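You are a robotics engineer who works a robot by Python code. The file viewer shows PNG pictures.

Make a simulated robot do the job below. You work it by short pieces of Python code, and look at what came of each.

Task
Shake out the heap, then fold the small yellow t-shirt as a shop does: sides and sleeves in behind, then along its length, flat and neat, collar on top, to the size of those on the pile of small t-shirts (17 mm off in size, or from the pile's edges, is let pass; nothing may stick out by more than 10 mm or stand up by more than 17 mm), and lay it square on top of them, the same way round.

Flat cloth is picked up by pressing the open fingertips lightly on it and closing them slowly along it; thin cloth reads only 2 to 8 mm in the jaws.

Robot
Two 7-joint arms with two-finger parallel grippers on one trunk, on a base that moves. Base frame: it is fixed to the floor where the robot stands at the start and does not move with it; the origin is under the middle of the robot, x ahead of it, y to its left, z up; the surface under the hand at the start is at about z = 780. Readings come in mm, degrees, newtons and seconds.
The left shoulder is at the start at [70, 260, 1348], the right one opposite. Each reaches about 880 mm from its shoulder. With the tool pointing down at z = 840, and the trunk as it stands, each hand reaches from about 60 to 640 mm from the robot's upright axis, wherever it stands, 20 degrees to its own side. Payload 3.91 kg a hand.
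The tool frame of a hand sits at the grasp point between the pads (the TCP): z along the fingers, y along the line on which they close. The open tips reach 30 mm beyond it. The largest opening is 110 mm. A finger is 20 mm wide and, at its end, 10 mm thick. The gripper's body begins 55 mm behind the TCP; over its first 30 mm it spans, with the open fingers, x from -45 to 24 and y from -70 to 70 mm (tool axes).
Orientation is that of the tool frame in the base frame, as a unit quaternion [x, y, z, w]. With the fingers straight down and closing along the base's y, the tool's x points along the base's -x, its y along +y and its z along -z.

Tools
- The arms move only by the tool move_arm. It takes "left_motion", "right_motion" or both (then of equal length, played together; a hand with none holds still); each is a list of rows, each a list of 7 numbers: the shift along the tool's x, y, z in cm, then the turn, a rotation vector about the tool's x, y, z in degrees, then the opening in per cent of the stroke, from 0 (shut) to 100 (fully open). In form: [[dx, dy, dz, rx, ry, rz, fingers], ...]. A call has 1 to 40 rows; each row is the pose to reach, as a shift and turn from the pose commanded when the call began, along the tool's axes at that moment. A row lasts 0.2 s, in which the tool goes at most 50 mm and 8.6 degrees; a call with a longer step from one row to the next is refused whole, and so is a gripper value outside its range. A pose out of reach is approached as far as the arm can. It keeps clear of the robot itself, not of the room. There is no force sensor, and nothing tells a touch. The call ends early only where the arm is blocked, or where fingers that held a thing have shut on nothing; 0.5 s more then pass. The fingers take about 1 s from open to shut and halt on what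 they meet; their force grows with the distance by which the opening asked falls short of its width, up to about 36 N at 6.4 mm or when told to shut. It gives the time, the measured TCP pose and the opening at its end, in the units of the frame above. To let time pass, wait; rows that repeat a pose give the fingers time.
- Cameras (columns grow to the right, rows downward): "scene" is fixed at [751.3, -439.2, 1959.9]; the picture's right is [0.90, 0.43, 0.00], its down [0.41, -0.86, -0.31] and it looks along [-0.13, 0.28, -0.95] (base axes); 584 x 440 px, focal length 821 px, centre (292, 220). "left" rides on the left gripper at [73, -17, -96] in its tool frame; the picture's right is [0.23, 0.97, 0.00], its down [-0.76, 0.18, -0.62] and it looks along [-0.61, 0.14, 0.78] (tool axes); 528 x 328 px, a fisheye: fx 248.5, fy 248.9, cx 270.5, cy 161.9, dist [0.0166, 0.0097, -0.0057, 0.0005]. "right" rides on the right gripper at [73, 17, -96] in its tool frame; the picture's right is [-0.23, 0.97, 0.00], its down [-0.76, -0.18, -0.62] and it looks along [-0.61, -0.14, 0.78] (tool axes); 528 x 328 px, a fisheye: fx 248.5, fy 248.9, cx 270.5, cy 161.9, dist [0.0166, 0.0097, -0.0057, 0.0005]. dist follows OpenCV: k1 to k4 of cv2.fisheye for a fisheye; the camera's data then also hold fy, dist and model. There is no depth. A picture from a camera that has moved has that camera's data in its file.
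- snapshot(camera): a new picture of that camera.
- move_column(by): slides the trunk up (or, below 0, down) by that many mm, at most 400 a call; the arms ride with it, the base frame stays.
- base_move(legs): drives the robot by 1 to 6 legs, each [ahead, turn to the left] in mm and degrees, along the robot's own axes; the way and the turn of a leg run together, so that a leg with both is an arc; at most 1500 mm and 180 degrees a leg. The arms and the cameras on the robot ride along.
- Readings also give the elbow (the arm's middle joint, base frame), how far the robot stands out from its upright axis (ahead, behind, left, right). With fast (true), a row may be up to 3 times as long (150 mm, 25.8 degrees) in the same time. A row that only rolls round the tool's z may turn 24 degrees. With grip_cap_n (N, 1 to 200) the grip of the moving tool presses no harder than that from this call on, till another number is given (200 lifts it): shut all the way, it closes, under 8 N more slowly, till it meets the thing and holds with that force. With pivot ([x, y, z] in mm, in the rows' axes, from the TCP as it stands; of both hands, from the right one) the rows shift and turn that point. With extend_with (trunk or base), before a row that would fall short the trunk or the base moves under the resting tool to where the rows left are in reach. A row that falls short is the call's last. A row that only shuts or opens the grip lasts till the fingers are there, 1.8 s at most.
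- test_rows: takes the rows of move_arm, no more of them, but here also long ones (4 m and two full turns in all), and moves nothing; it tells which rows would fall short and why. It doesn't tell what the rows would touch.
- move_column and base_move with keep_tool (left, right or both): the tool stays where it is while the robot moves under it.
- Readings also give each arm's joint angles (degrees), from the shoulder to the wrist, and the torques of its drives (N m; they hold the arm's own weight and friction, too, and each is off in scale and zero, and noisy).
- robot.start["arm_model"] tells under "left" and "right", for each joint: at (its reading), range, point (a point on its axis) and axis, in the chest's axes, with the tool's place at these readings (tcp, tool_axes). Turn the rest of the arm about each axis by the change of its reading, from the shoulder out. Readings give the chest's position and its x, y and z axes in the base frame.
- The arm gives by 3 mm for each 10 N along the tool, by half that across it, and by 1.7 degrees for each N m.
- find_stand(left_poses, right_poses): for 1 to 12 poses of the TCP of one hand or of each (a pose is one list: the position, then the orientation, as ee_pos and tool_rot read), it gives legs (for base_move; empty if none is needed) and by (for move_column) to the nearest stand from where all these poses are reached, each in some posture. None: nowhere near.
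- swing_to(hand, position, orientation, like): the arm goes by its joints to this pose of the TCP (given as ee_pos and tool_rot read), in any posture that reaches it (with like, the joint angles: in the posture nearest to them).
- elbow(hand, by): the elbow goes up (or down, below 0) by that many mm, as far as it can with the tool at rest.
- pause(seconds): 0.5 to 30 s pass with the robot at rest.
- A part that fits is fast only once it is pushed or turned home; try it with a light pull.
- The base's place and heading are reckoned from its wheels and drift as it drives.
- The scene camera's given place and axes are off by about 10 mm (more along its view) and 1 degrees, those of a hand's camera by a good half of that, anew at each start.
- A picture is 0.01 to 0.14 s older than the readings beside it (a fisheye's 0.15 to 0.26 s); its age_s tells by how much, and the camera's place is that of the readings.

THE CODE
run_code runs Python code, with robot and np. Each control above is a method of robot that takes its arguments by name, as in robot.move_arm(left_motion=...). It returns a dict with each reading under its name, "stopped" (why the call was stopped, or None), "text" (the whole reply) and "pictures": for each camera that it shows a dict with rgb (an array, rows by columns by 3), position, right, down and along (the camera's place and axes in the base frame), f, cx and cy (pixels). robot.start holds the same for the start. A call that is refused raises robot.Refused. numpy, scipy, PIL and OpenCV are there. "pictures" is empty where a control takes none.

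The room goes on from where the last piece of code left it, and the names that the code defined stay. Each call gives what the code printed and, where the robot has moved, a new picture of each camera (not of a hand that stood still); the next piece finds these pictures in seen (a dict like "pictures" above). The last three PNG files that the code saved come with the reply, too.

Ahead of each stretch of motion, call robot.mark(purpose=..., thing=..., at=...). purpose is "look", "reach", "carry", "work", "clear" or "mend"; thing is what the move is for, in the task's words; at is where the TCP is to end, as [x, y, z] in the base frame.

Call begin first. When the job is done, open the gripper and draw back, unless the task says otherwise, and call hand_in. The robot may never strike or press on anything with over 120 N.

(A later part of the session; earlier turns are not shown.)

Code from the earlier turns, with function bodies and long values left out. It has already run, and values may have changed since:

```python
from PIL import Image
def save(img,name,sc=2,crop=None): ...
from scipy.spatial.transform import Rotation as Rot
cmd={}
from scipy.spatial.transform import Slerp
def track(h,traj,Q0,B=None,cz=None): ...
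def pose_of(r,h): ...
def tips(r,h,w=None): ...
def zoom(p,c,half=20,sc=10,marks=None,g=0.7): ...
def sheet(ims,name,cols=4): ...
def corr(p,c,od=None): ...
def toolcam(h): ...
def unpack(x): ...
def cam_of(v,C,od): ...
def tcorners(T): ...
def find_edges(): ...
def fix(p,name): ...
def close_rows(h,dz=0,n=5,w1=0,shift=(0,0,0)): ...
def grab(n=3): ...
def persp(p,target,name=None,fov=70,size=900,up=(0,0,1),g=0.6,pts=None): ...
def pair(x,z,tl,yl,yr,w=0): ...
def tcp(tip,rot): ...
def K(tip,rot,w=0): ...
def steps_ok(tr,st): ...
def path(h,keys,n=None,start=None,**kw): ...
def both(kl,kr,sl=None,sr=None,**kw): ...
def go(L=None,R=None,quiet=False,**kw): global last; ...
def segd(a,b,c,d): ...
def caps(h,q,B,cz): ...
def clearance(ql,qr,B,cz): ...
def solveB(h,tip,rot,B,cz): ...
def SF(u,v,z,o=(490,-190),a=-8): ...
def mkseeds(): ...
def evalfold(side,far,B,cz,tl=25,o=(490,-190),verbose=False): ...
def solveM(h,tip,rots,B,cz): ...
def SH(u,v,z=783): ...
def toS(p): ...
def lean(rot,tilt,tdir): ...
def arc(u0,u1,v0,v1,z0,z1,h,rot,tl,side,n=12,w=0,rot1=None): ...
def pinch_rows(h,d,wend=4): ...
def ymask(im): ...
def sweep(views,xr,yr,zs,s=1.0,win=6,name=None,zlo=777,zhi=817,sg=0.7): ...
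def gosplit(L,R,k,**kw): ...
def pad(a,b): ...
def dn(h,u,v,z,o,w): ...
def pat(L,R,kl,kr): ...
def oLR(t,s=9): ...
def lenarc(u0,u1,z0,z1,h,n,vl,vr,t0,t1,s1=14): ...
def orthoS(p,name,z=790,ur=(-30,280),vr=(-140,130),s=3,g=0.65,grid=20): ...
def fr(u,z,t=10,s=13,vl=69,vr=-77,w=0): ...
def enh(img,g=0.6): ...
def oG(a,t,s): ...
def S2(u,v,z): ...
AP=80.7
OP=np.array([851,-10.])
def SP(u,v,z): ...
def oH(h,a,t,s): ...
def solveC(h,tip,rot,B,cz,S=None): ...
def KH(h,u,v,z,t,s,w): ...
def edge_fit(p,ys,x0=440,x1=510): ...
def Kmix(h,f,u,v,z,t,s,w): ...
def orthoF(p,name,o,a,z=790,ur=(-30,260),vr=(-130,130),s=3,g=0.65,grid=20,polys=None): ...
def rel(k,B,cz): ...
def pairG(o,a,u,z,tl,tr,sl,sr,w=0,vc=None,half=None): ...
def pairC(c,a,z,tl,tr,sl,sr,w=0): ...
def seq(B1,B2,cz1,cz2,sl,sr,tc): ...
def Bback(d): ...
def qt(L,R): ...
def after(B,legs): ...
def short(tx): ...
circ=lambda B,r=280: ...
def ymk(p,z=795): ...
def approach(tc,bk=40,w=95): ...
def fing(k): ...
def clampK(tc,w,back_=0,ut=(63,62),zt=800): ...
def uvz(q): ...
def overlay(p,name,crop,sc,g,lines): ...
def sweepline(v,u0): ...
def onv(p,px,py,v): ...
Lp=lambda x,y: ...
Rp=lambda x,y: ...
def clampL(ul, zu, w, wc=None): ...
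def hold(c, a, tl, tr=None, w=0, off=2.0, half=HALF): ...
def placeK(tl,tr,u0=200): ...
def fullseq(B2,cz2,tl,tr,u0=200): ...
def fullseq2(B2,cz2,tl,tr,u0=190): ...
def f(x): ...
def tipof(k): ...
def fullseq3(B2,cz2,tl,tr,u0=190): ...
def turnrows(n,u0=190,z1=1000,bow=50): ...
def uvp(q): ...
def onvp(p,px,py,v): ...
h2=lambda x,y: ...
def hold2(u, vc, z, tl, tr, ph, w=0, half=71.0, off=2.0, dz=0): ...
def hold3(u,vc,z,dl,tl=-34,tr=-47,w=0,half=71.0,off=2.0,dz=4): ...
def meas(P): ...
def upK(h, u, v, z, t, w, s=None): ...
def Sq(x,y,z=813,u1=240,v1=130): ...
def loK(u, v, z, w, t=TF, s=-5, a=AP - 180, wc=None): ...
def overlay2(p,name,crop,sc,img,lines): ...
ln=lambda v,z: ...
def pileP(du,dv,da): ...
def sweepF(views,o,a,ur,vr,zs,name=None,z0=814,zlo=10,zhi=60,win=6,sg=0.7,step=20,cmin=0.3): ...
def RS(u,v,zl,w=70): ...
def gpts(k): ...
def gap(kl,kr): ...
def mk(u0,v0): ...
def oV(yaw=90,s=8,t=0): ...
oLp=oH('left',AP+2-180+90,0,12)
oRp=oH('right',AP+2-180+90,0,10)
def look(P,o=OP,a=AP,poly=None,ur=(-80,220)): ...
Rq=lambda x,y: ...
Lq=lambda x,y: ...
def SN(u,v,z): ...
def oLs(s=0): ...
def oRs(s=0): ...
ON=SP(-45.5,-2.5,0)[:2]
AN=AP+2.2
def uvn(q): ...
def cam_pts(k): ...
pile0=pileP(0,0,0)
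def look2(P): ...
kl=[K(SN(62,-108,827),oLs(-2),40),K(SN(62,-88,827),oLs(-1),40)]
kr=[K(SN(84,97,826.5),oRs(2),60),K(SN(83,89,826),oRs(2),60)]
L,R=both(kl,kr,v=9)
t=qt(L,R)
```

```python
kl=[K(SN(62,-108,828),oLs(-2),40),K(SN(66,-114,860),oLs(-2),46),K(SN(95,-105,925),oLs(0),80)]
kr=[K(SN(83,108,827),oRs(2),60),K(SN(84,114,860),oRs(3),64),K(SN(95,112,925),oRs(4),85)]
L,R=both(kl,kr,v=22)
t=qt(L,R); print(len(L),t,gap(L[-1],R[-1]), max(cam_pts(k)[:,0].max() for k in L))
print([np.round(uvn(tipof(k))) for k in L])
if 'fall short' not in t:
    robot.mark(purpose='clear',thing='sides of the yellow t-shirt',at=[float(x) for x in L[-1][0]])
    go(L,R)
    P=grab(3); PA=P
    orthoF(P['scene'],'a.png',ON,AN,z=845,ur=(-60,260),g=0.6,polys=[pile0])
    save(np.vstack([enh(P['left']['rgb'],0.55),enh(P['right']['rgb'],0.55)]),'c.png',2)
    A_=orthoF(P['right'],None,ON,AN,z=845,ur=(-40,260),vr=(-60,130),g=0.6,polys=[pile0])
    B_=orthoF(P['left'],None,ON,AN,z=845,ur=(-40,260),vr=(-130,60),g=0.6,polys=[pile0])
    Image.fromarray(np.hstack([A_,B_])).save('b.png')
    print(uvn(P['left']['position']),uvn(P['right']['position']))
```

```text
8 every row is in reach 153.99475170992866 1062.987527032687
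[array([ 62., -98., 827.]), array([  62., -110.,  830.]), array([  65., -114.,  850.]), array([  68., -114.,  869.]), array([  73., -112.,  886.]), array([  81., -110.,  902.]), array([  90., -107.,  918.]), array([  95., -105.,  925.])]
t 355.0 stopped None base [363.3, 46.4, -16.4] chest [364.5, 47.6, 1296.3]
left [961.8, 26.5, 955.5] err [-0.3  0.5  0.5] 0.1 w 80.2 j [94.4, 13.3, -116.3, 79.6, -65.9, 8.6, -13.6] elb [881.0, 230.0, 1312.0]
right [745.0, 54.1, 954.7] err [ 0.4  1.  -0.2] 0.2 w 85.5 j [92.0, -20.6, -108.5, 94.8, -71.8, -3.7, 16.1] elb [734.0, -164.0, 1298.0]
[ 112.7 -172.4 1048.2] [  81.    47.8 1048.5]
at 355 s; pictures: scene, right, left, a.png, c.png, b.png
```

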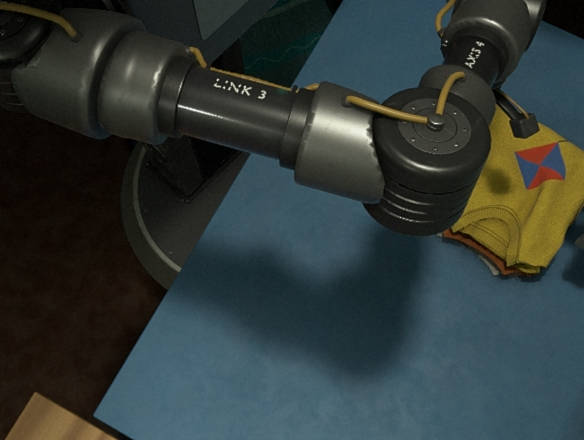

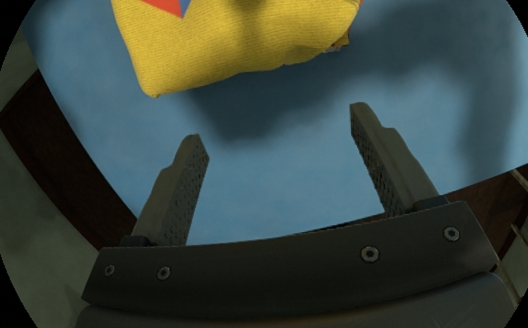

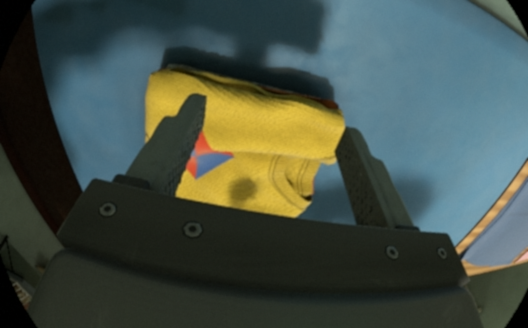

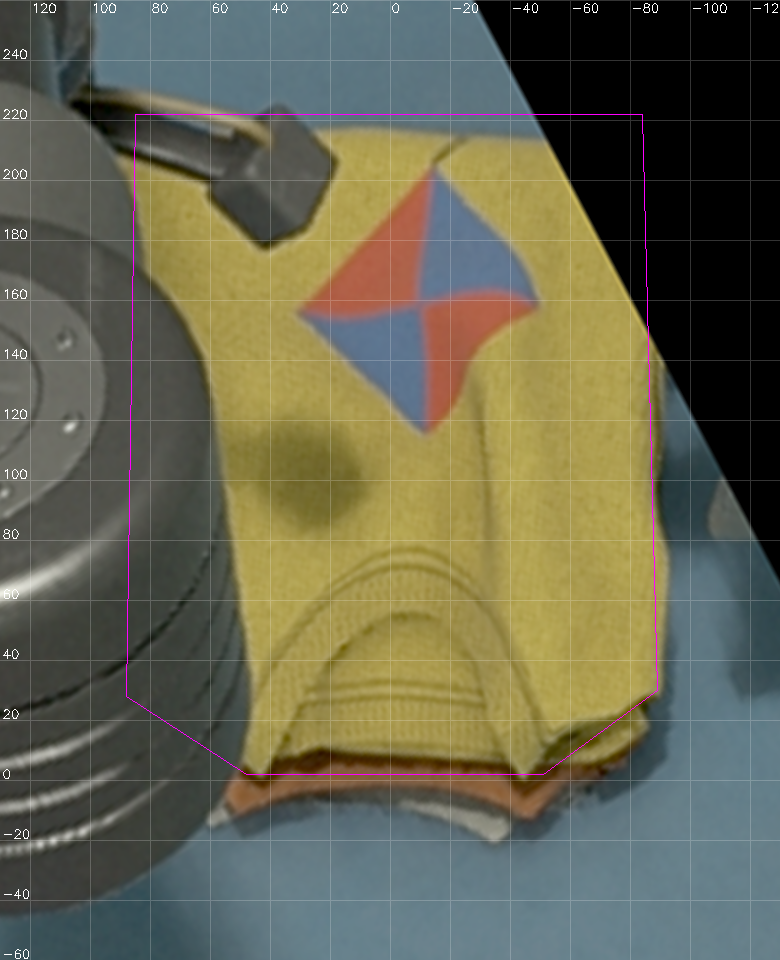

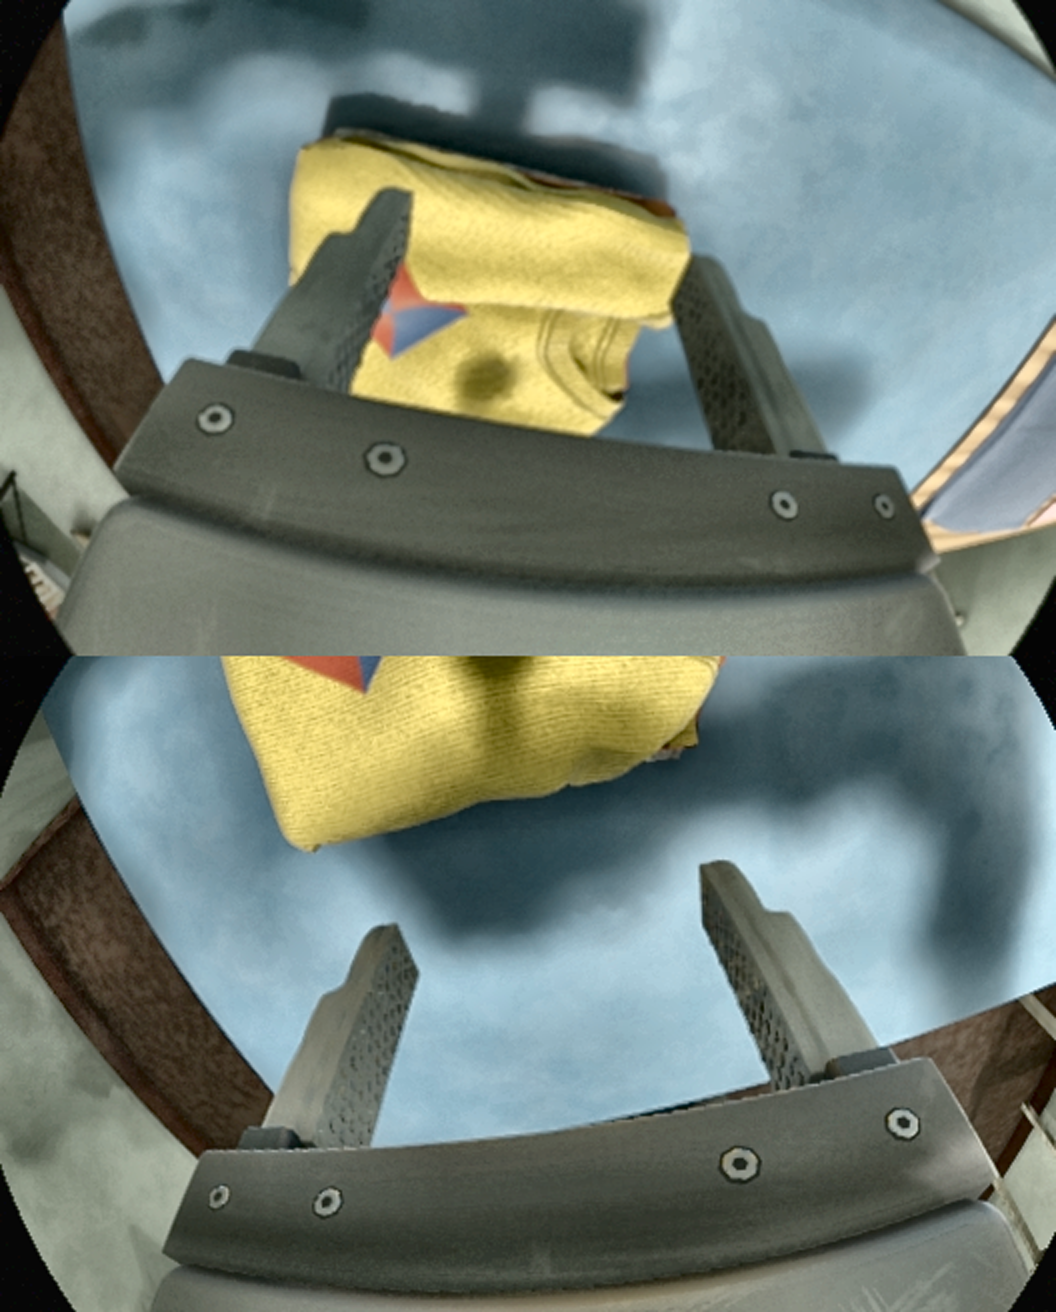

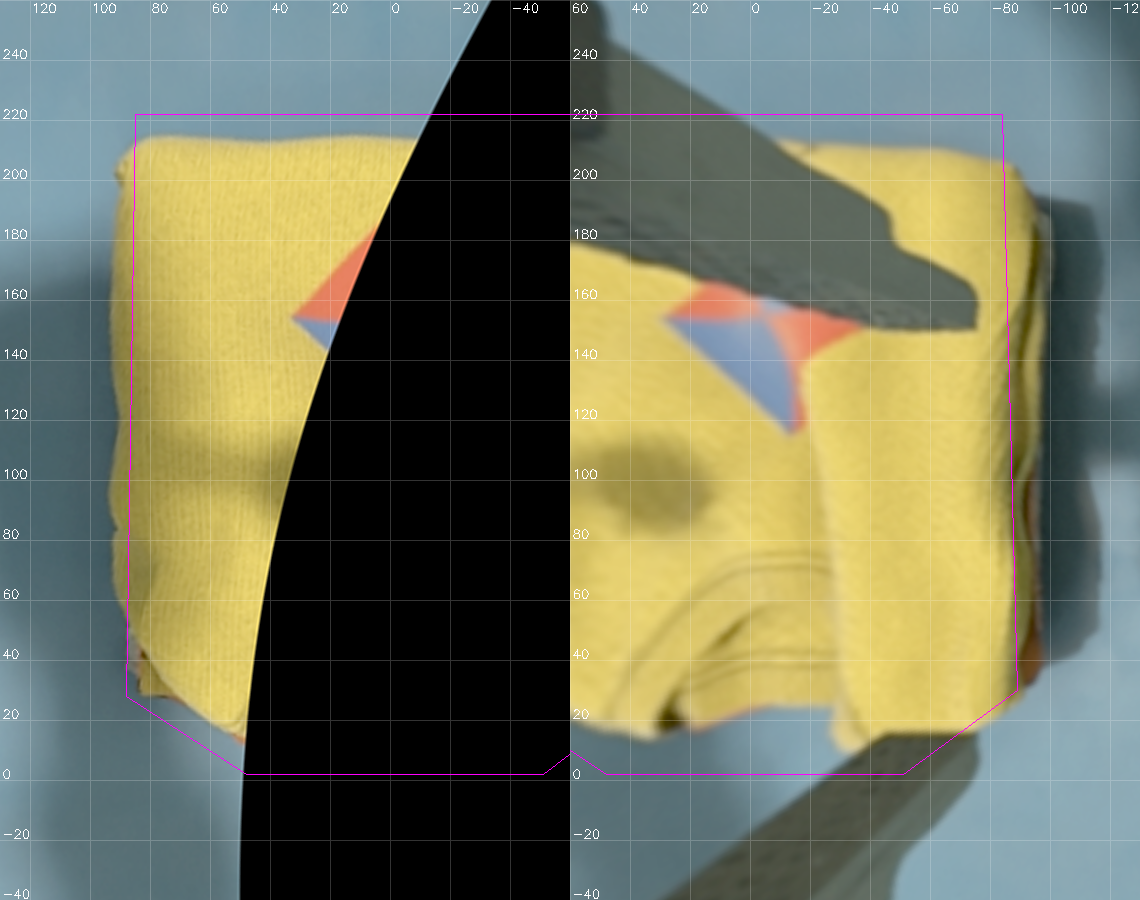

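```python
Z,conf=sweepF([P['scene'],P['left'],P['right']],ON,AN,(-10,230),(-110,110),np.arange(825,885,1.0),'a.png',zlo=10,zhi=65,win=7)
save(enh(P['left']['rgb'][40:240,120:380],0.7),'b.png',5)
print(oLp.as_matrix().round(2),oRp.as_matrix().round(2))
```

```text
[[ 0.12  0.99 -0.03]
 [ 0.97 -0.13 -0.21]
 [-0.21  0.   -0.98]] [[-0.13 -0.99  0.02]
 [-0.98  0.13  0.17]
 [-0.17  0.   -0.98]]
at 355 s; pictures: a.png, b.png
```

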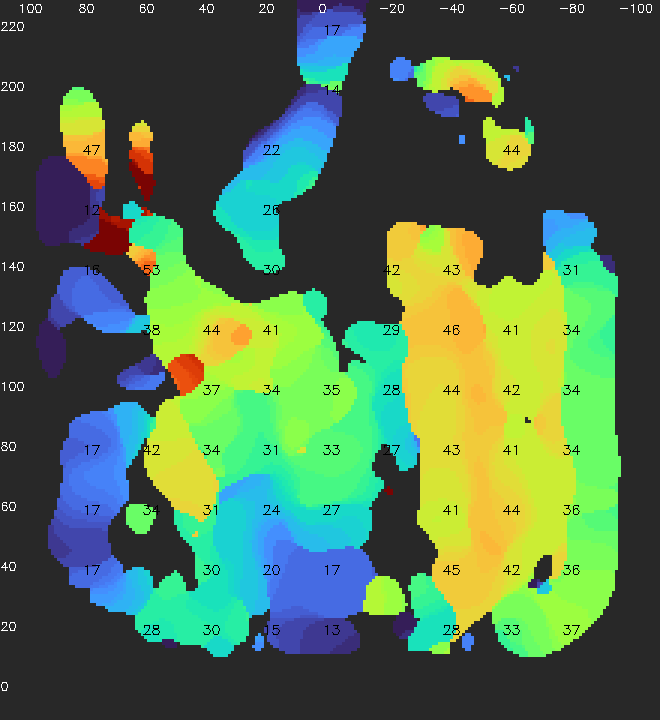

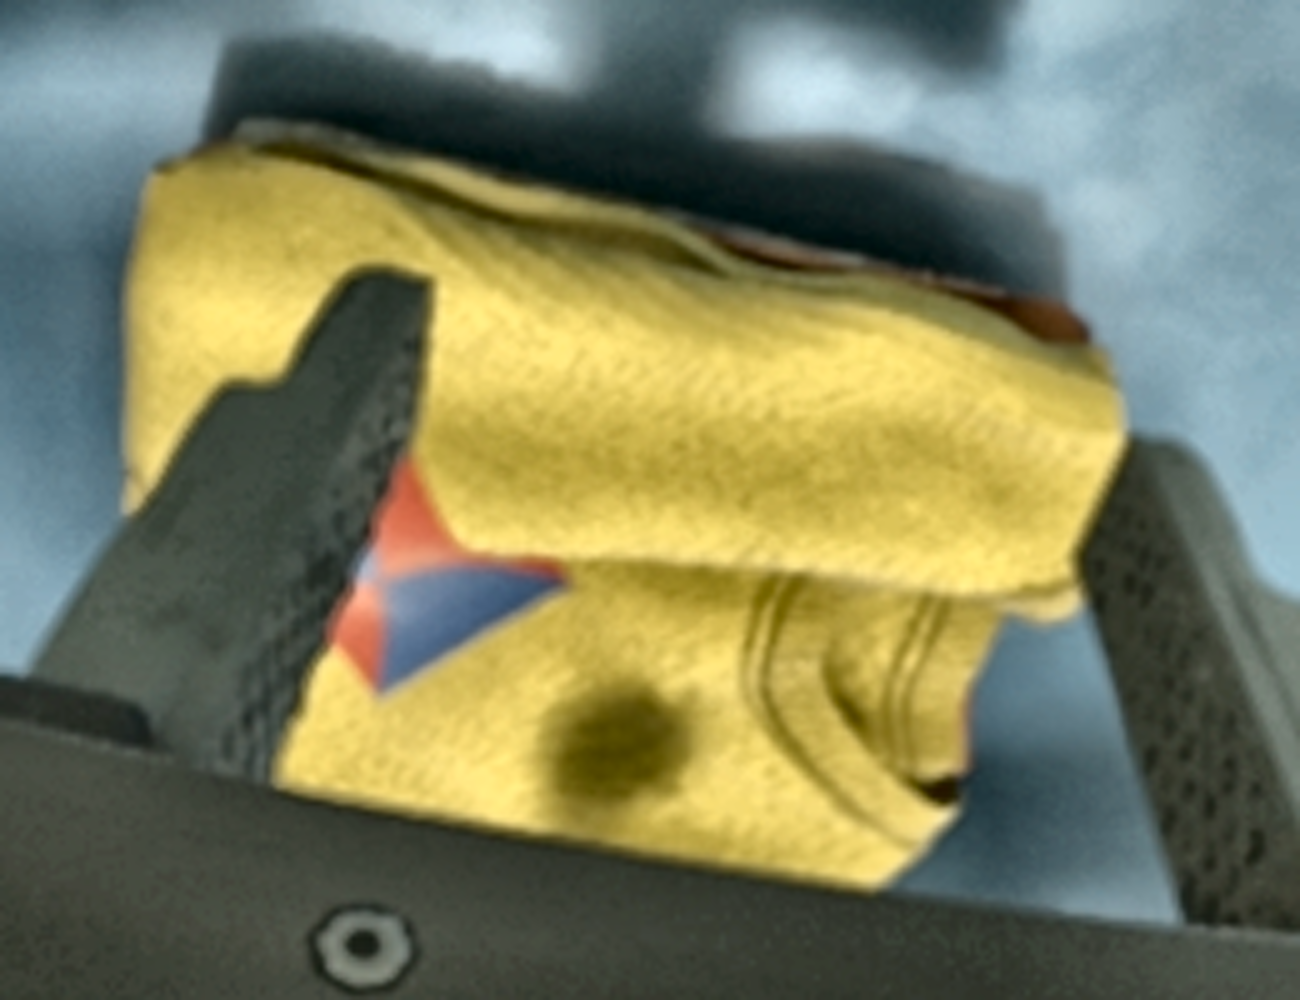

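```python
Rz=lambda d:Rot.from_euler('z',d,degrees=True)
oLn=Rz(AN-AP)*oLp; oRn=Rz(AN-AP)*oRp
W_=96
mid=lambda a,b,f:Slerp([0,1],Rot.concatenate([a,b]))(f)
kl=[K(SN(150,-70,932),mid(cmd['left'][1],oLn,0.5),90),K(SN(162,0,922),oLn,W_)]
kr=[K(SN(55,75,932),mid(cmd['right'][1],oRn,0.5),90),K(SN(50,0,922),oRn,W_)]
L,R=both(kl,kr,v=30,w=7.5)
print(len(L),[round(gap(a,b)) for a,b in zip(L,R)],max(cam_pts(k)[:,0].max() for k in L))
L2=L+[K(SN(162,0,880),oLn,W_),K(SN(162,0,836),oLn,W_),K(SP(162,0,836),oLp,W_),K(SP(162,0,880),oLp,W_),K(SP(162,0,925),oLp,W_)]
R2=R+[K(SN(50,0,880),oRn,W_),K(SN(50,0,836),oRn,W_),K(SP(50,0,836),oRp,W_),K(SP(50,0,880),oRp,W_),K(SP(50,0,925),oRp,W_)]
print(qt(L2,R2))
```

```text
15 [145, 125, 106, 91, 79, 71, 66, 58, 44, 35, 30, 31, 38, 50, 56] 1059.6602235958749
every row is in reach
at 355 s; pictures: scene
```

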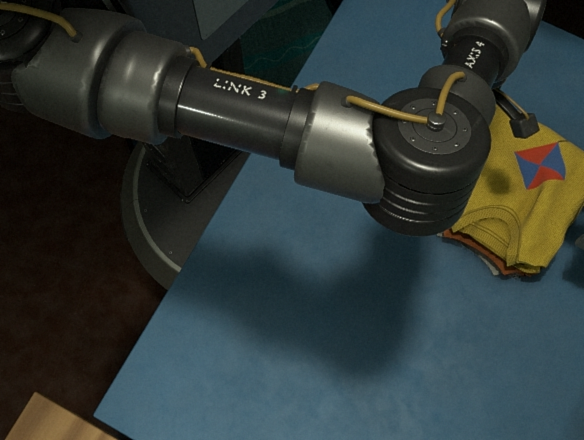

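```python
kl=[K(SN(160,-70,930),mid(cmd['left'][1],oLn,0.5),90),K(SN(165,0,920),oLn,W_)]
kr=[K(SN(42,75,930),mid(cmd['right'][1],oRn,0.5),90),K(SN(45,0,920),oRn,W_)]
L,R=both(kl,kr,v=30,w=7.5)
print(len(L),[round(gap(a,b)) for a,b in zip(L,R)])
t=qt(L,R); print(t)
if 'fall short' not in t:
    robot.mark(purpose='reach',thing='side strips of the yellow t-shirt on the pile',at=[float(x) for x in L[-1][0]])
    go(L,R)
    P=grab(3); PB=P
    Z,conf=sweepF([P['scene'],P['left'],P['right'],PA['left'],PA['right']],ON,AN,(-10,230),(-110,110),np.arange(825,885,1.0),'a.png',zlo=10,zhi=65,win=6,cmin=0.2)
    A_=orthoF(P['left'],None,ON,AN,z=848,ur=(-40,260),g=0.6,polys=[pile0],s=2.4); B_=orthoF(P['right'],None,ON,AN,z=848,ur=(-40,260),g=0.6,polys=[pile0],s=2.4)
    Image.fromarray(np.hstack([A_,B_])).save('b.png')
    save(np.vstack([enh(P['left']['rgb'],0.55),enh(P['right']['rgb'],0.55)]),'c.png',2)
    print(uvn(P['left']['position']),uvn(P['right']['position']))
```

```text
15 [145, 126, 110, 97, 89, 84, 82, 74, 61, 50, 44, 43, 48, 58, 64]
every row is in reach
t 358.6 stopped None base [363.3, 46.4, -16.4] chest [364.7, 47.6, 1295.0]
left [867.3, 115.0, 949.5] err [0.2 0.4 0.2] 0.2 w 96.1 j [85.3, 39.3, -101.8, 114.3, -65.9, -8.1, 83.9] elb [863.0, 397.0, 1263.0]
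right [852.0, -15.0, 949.3] err [ 0.8  0.8 -0.2] 0.1 w 94.5 j [85.1, -5.6, -100.4, 78.2, -69.7, 0.3, 72.5] elb [734.0, -262.0, 1257.0]
[ 256.9   21.3 1025.8] [ -46.    10.1 1024.2]
at 359 s; pictures: scene, right, left, a.png, b.png, c.png
```

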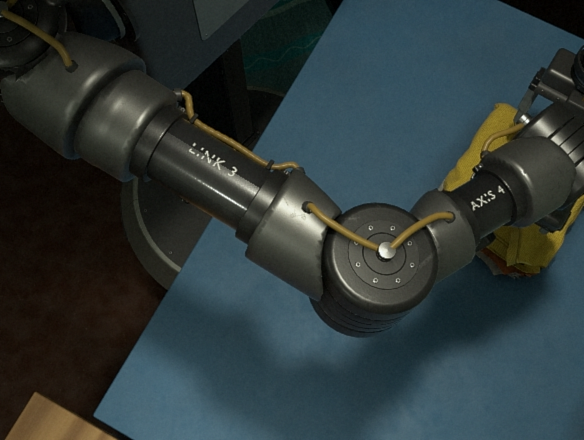

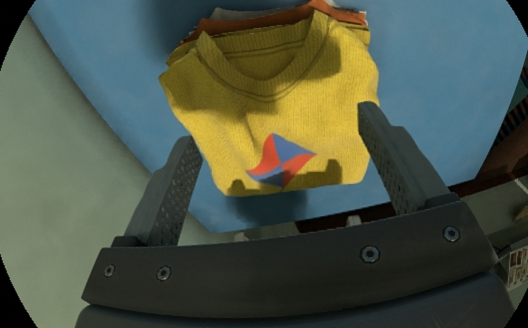

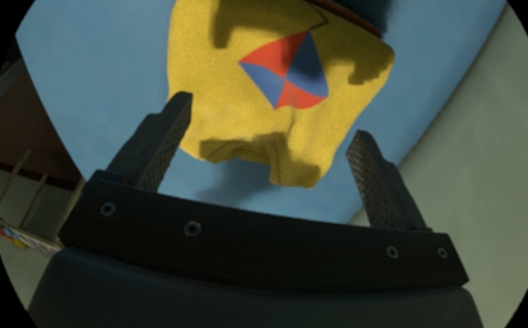

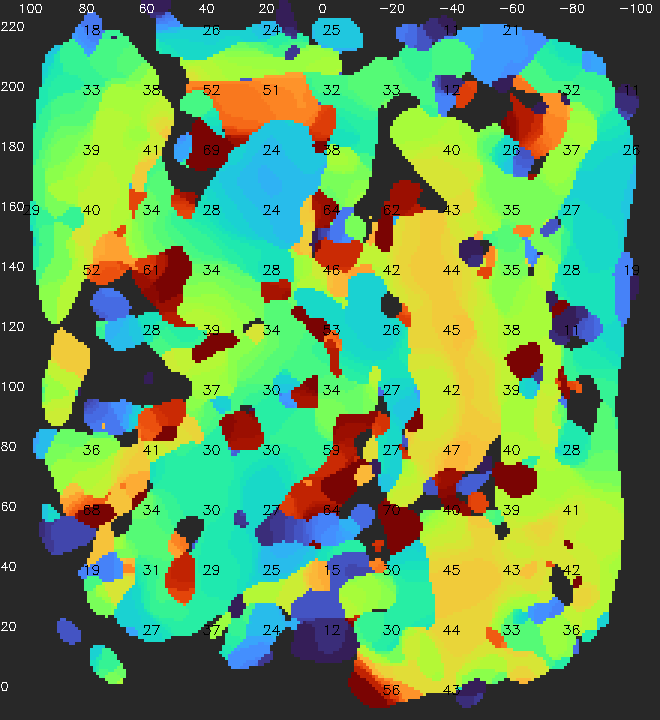

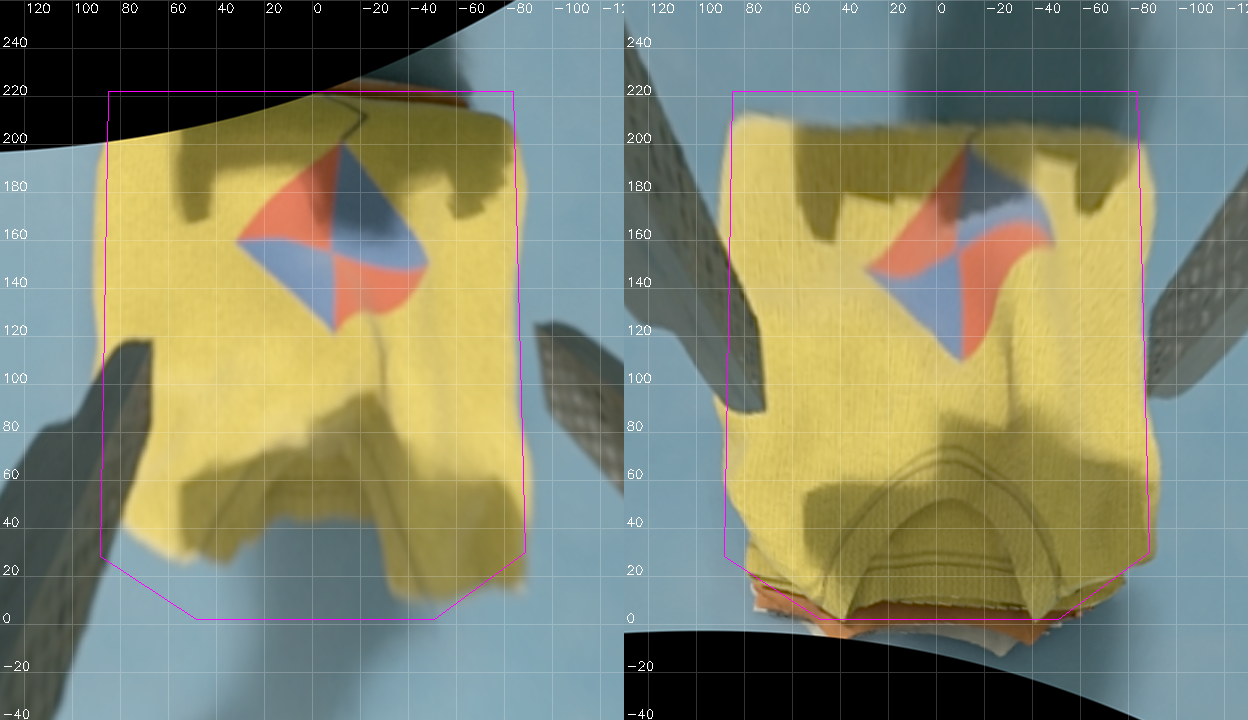

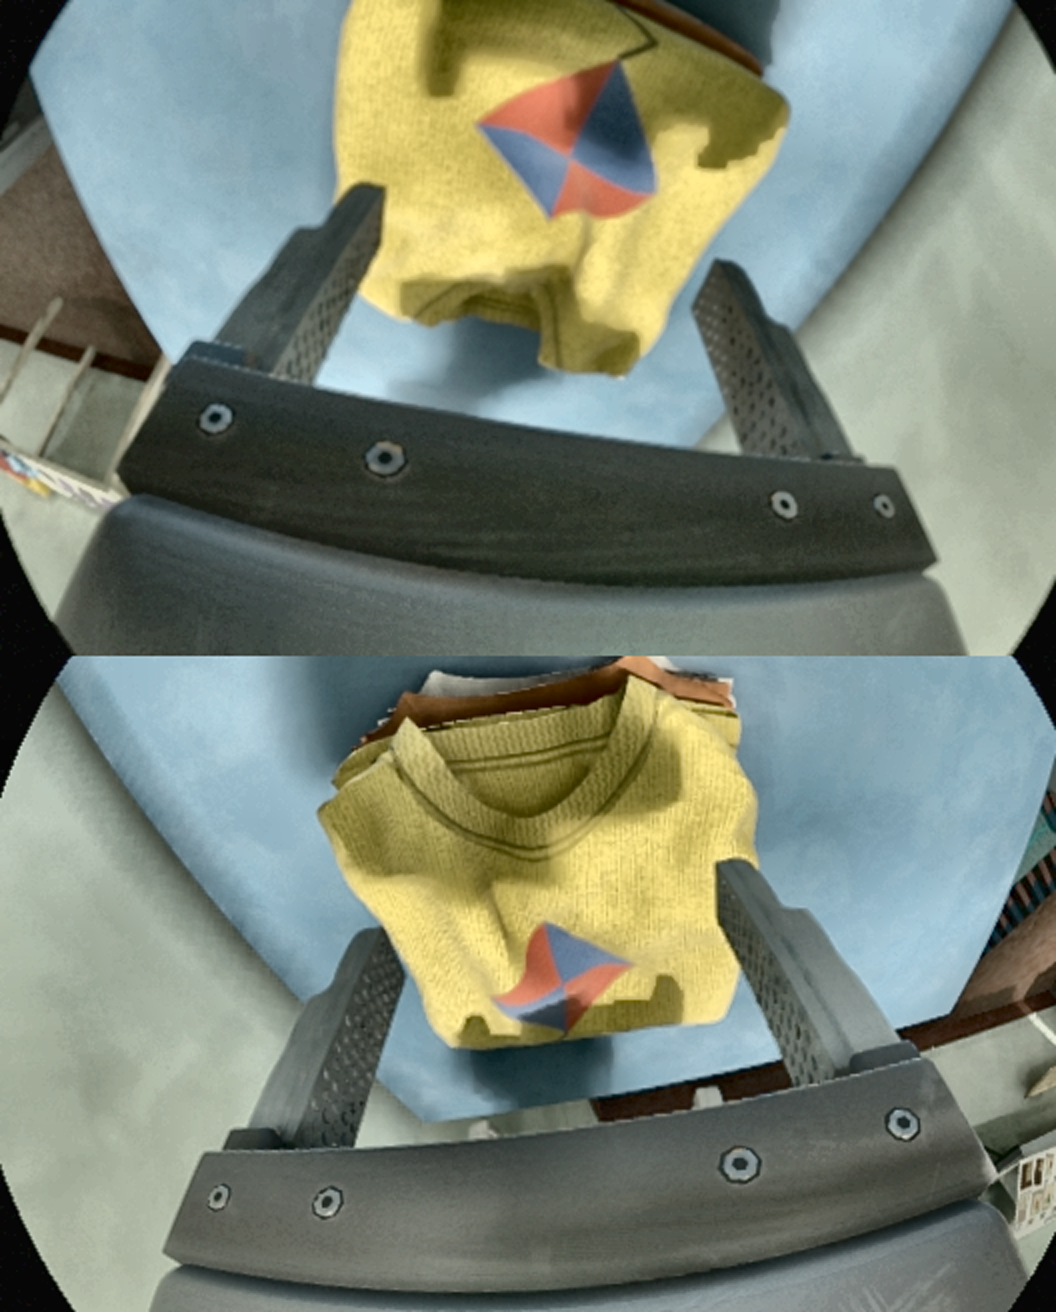

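```python
UL,VL,WL=152,11,100; UR,VR,WR=46,5,96
kl=[K(SN(UL,VL,880),oLn,WL),K(SN(UL,VL,846),oLn,WL)]
kr=[K(SN(UR,VR,880),oRn,WR),K(SN(UR,VR,846),oRn,WR)]
L,R=both(kl,kr,v=18)
print(len(L),[round(gap(a,b)) for a,b in zip(L,R)]); print([np.round(uvn(tipof(k))) for k in L])
t=qt(L,R); print(t)
def tq(r): return {h:np.round(r[h+'_torques'] if h+'_torques' in r else [v for k,v in r.items() if k.startswith(h) and 'torq' in k][0],1).tolist() for h in('left','right')}
if 'fall short' not in t:
    robot.mark(purpose='work',thing='press the yellow t-shirt flat on the pile',at=[float(x) for x in K(SN(UL,VL,838),oLn,WL)[0]])
    r=go(L,R); print(tq(r)); r846=r
    P=grab(2)
    save(np.vstack([enh(P['left']['rgb'],0.55),enh(P['right']['rgb'],0.55)]),'c.png',2)
```

```text
6 [61, 54, 51, 50, 50, 50]
[array([162.,   3., 914.]), array([156.,   8., 900.]), array([152.,  11., 884.]), array([152.,  11., 869.]), array([152.,  11., 853.]), array([152.,  11., 846.])]
every row is in reach
t 360.2 stopped None base [363.3, 46.4, -16.4] chest [364.5, 47.4, 1294.9]
left [854.9, 103.2, 875.1] err [ 0.4  0.1 -0.2] 0.3 w 99.1 j [76.1, 36.2, -103.8, 108.0, -59.9, -15.1, 78.4] elb [860.0, 380.0, 1210.0]
right [847.0, -13.7, 875.1] err [ 0.6  0.5 -0.4] 0.2 w 94.5 j [78.4, -7.2, -106.3, 72.2, -63.0, -2.8, 67.9] elb [728.0, -250.0, 1212.0]
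{'left': [25.5, 1.9, 10.5, 1.8, 0.5, 0.0, -0.0], 'right': [22.9, -1.2, 7.3, 0.8, 0.4, 0.0, -0.0]}
at 360 s; pictures: scene, right, left, c.png
```

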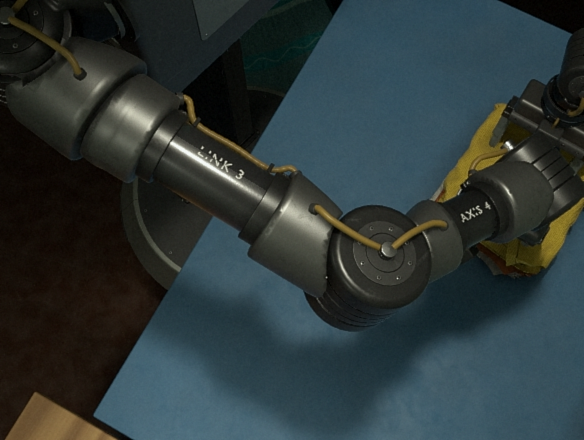

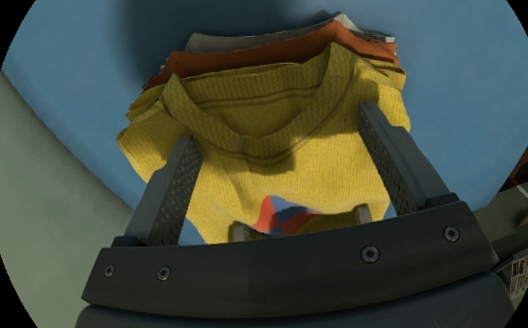

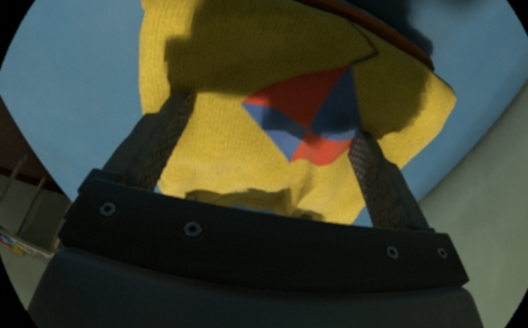

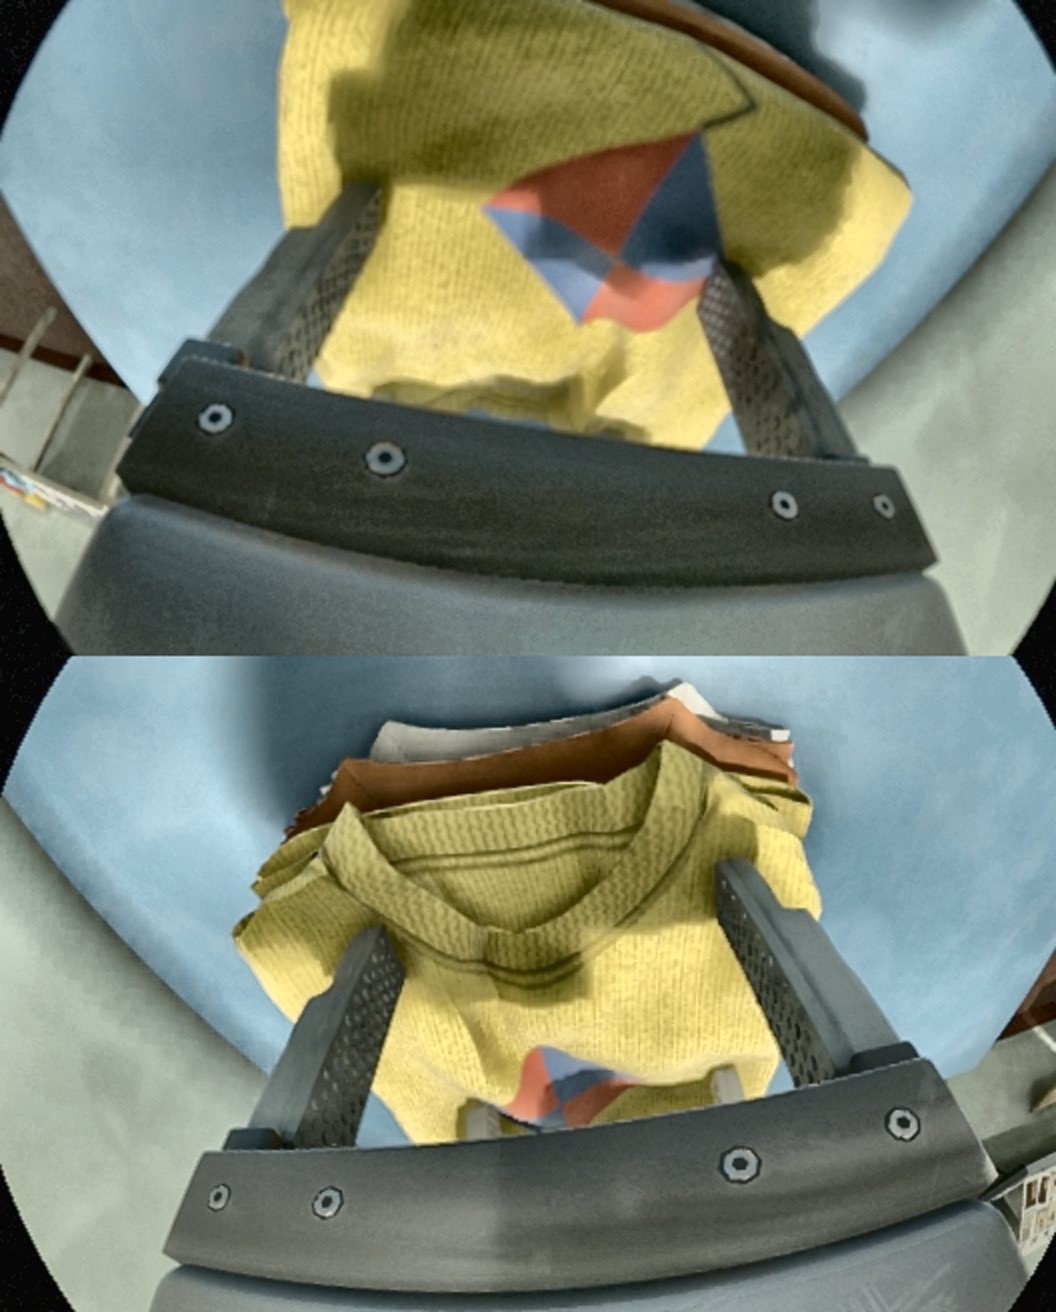

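```python
def down(zl,zr,n=3):
    L=path('left',[K(SN(UL,VL,zl),oLn,WL)],n=n); R=path('right',[K(SN(UR,VR,zr),oRn,WR)],n=n)
    r=go(L,R); print(tq(r)); return r
r=down(837,837)
```

```text
t 361.2 stopped None base [363.3, 46.4, -16.4] chest [364.4, 47.4, 1294.9]
left [854.3, 103.2, 866.3] err [-0.2  0.1 -0. ] 0.2 w 99.1 j [75.1, 36.0, -104.0, 107.0, -59.1, -15.6, 77.4] elb [859.0, 380.0, 1204.0]
right [846.7, -13.7, 866.4] err [ 0.3  0.5 -0.1] 0.2 w 94.5 j [77.5, -7.4, -106.9, 71.2, -62.3, -3.1, 67.2] elb [725.9, -249.0, 1206.0]
{'left': [25.8, 1.2, 9.9, 1.5, 0.4, -0.0, 0.0], 'right': [22.7, -1.2, 7.2, 1.0, 0.2, 0.1, -0.0]}
at 361 s; pictures: scene, right, left
```

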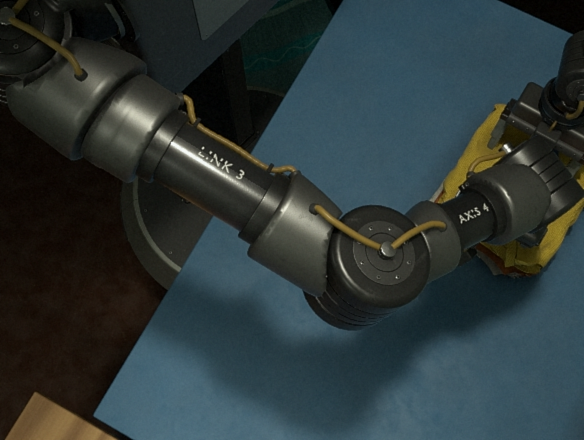

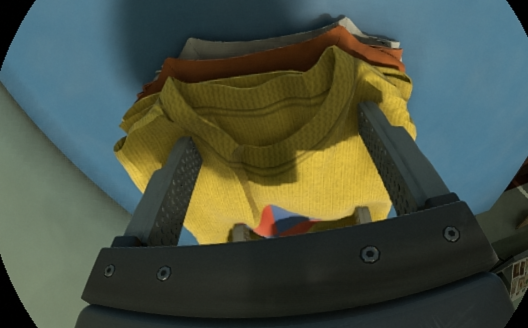

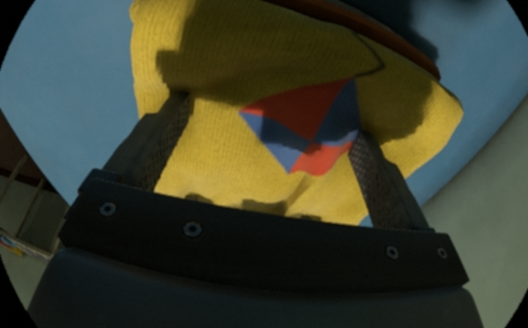

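```python
r=down(833.5,833.5,n=2)
```

```text
t 364.9 stopped None base [363.3, 46.4, -16.4] chest [364.1, 47.4, 1294.9]
left [854.5, 103.1, 863.7] err [-0.  -0.   0.9] 0.3 w 99.1 j [74.7, 35.9, -104.1, 106.6, -58.8, -15.7, 77.0] elb [858.0, 379.0, 1202.0]
right [846.9, -13.6, 863.8] err [0.5 0.6 0.8] 0.2 w 94.5 j [77.2, -7.5, -107.1, 70.8, -62.0, -3.2, 66.8] elb [726.0, -248.0, 1204.0]
{'left': [24.7, 1.2, 9.4, 1.6, 0.3, -0.1, -0.0], 'right': [22.2, -1.2, 6.7, 1.0, 0.1, 0.1, -0.0]}
at 365 s; pictures: scene
```

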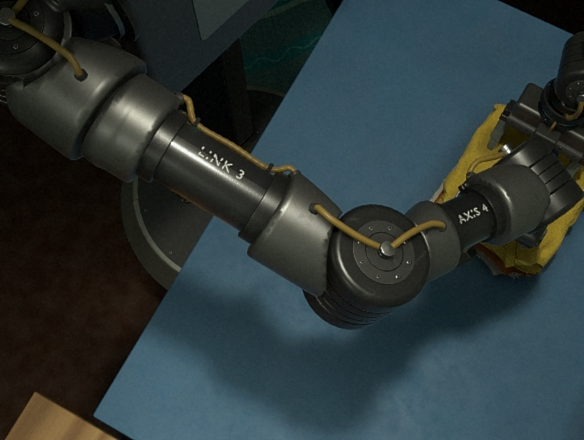

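```python
P0=grab(2)
ZP=832.5
def fr(f):
    o=np.array(ON[:2])*(1-f)+np.array(OP[:2])*f; a=AN*(1-f)+AP*f; return o,a
def kk(f,z):
    o,a=fr(f); rz=Rz(a-AP)
    return K(SF(UL,VL,z,o,a),rz*oLp,WL),K(SF(UR,VR,z,o,a),rz*oRp,WR)
fs=[0,0.06,0.16,0.26]
L=[kk(f,ZP)[0] for f in fs]; R=[kk(f,ZP)[1] for f in fs]
robot.mark(purpose='mend',thing='slide the pile of small t-shirts back to its place',at=[float(x) for x in kk(1,ZP)[0][0]])
r=go(L,R); print(tq(r))
P=grab(2)
save(np.vstack([np.hstack([enh(P0[c]['rgb'],0.55),enh(P[c]['rgb'],0.55)]) for c in('left','right')]),'c.png',1.5)
save(np.hstack([enh(P0['scene']['rgb'][80:320,400:],0.6),enh(P['scene']['rgb'][80:320,400:],0.6)]),'b.png',3)
```

```text
t 366.1 stopped None base [363.3, 46.4, -16.4] chest [363.9, 47.4, 1294.9]
left [856.8, 114.2, 862.9] err [-0.6 -0.6  1.1] 0.4 w 99.1 j [74.6, 37.6, -104.1, 106.8, -58.4, -15.3, 74.9] elb [855.0, 390.0, 1203.0]
right [848.3, -2.8, 862.5] err [ 0.2 -0.3  0.5] 0.4 w 94.5 j [76.8, -9.2, -107.0, 69.0, -62.2, -3.5, 67.4] elb [726.0, -236.0, 1202.0]
{'left': [24.7, 1.5, 8.9, 1.8, 0.0, -0.1, 0.1], 'right': [21.0, -2.7, 7.0, 0.8, 0.7, 0.3, -0.1]}
at 367 s; pictures: scene, right, left, c.png, b.png
```

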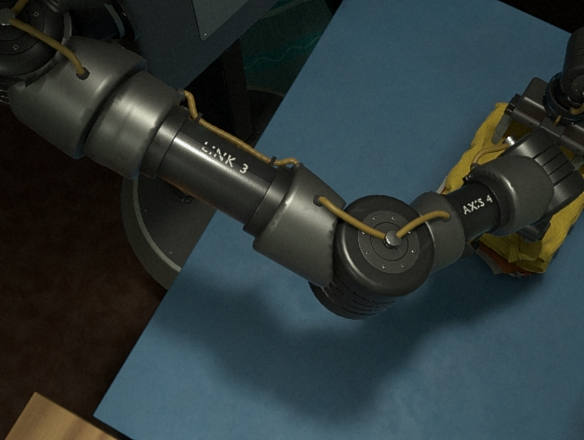

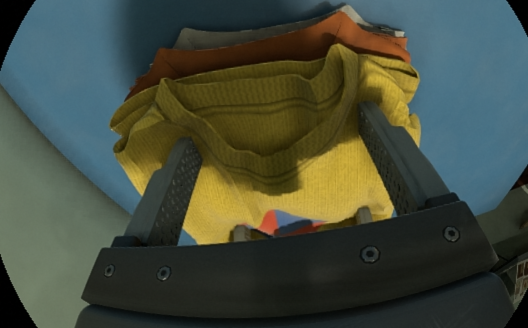

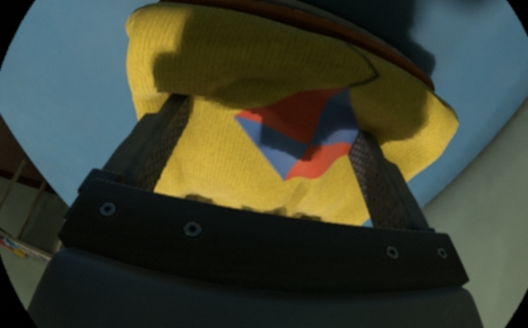

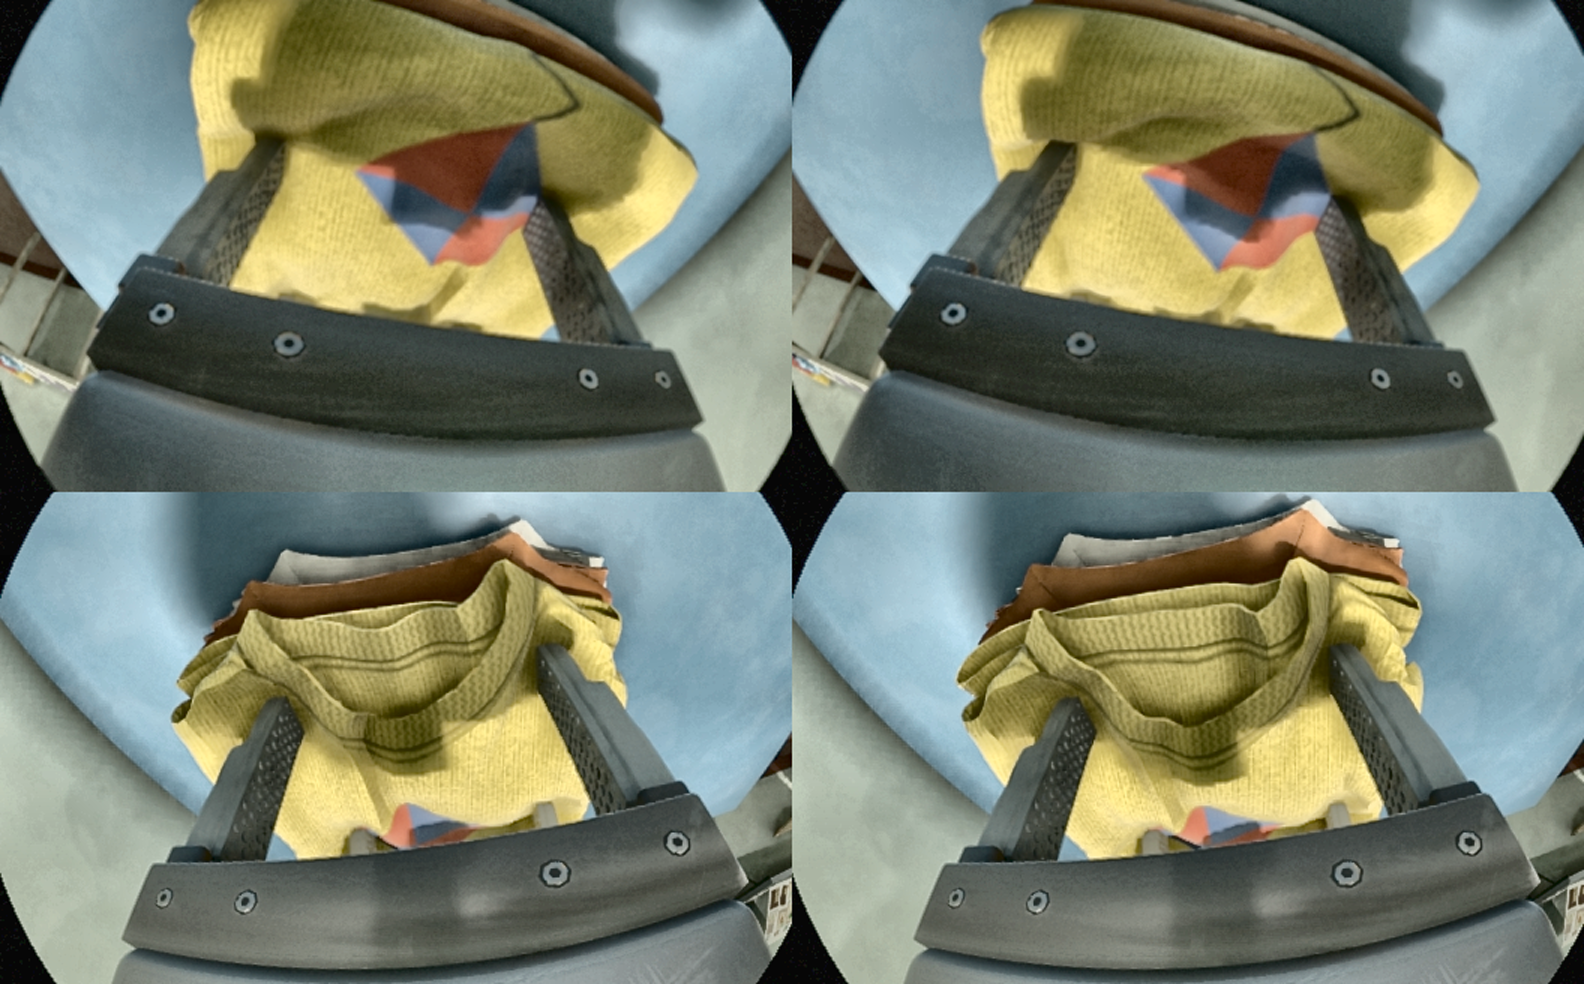

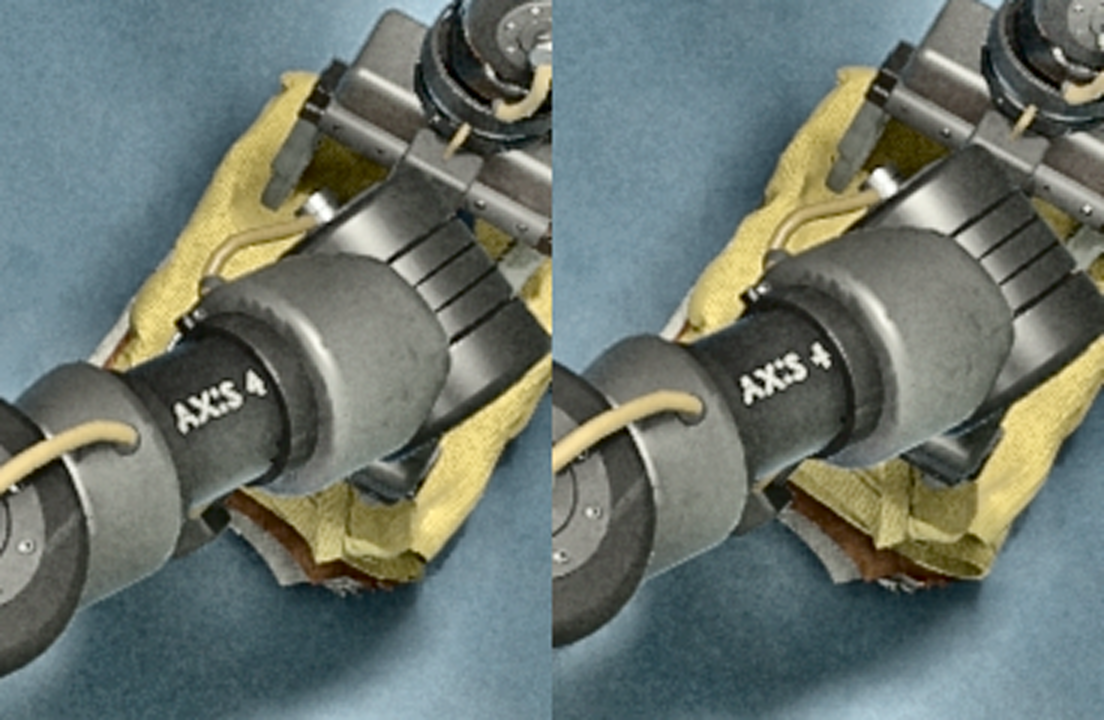

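```python
fs=[0.19,0.09,0.01,-0.02]
L=[kk(f,ZP)[0] for f in fs]; R=[kk(f,ZP)[1] for f in fs]
robot.mark(purpose='mend',thing='set the upper half of the yellow t-shirt back square',at=[float(x) for x in L[-1][0]])
r=go(L,R); print(tq(r))
P=grab(2)
save(np.vstack([np.hstack([enh(P0[c]['rgb'],0.55),enh(P[c]['rgb'],0.55)]) for c in('left','right')]),'c.png',1.5)
save(np.hstack([enh(P0['scene']['rgb'][80:320,400:],0.6),enh(P['scene']['rgb'][80:320,400:],0.6)]),'b.png',3)
```

```text
t 367.8 stopped None base [363.3, 46.4, -16.4] chest [364.1, 48.1, 1294.9]
left [854.2, 103.8, 862.7] err [-0.1  1.6  0.9] 0.3 w 99.1 j [74.5, 35.7, -103.8, 106.5, -59.3, -15.9, 77.1] elb [858.0, 379.0, 1201.0]
right [846.3, -12.5, 862.3] err [0.1 2.6 0.3] 0.3 w 94.5 j [76.9, -7.5, -106.9, 70.7, -62.2, -3.5, 66.6] elb [726.0, -247.0, 1202.0]
{'left': [25.0, 0.5, 10.0, 1.5, 0.7, 0.2, 0.1], 'right': [22.1, -0.4, 5.9, 0.1, -0.3, 0.1, -0.1]}
at 369 s; pictures: scene, right, left, c.png, b.png
```

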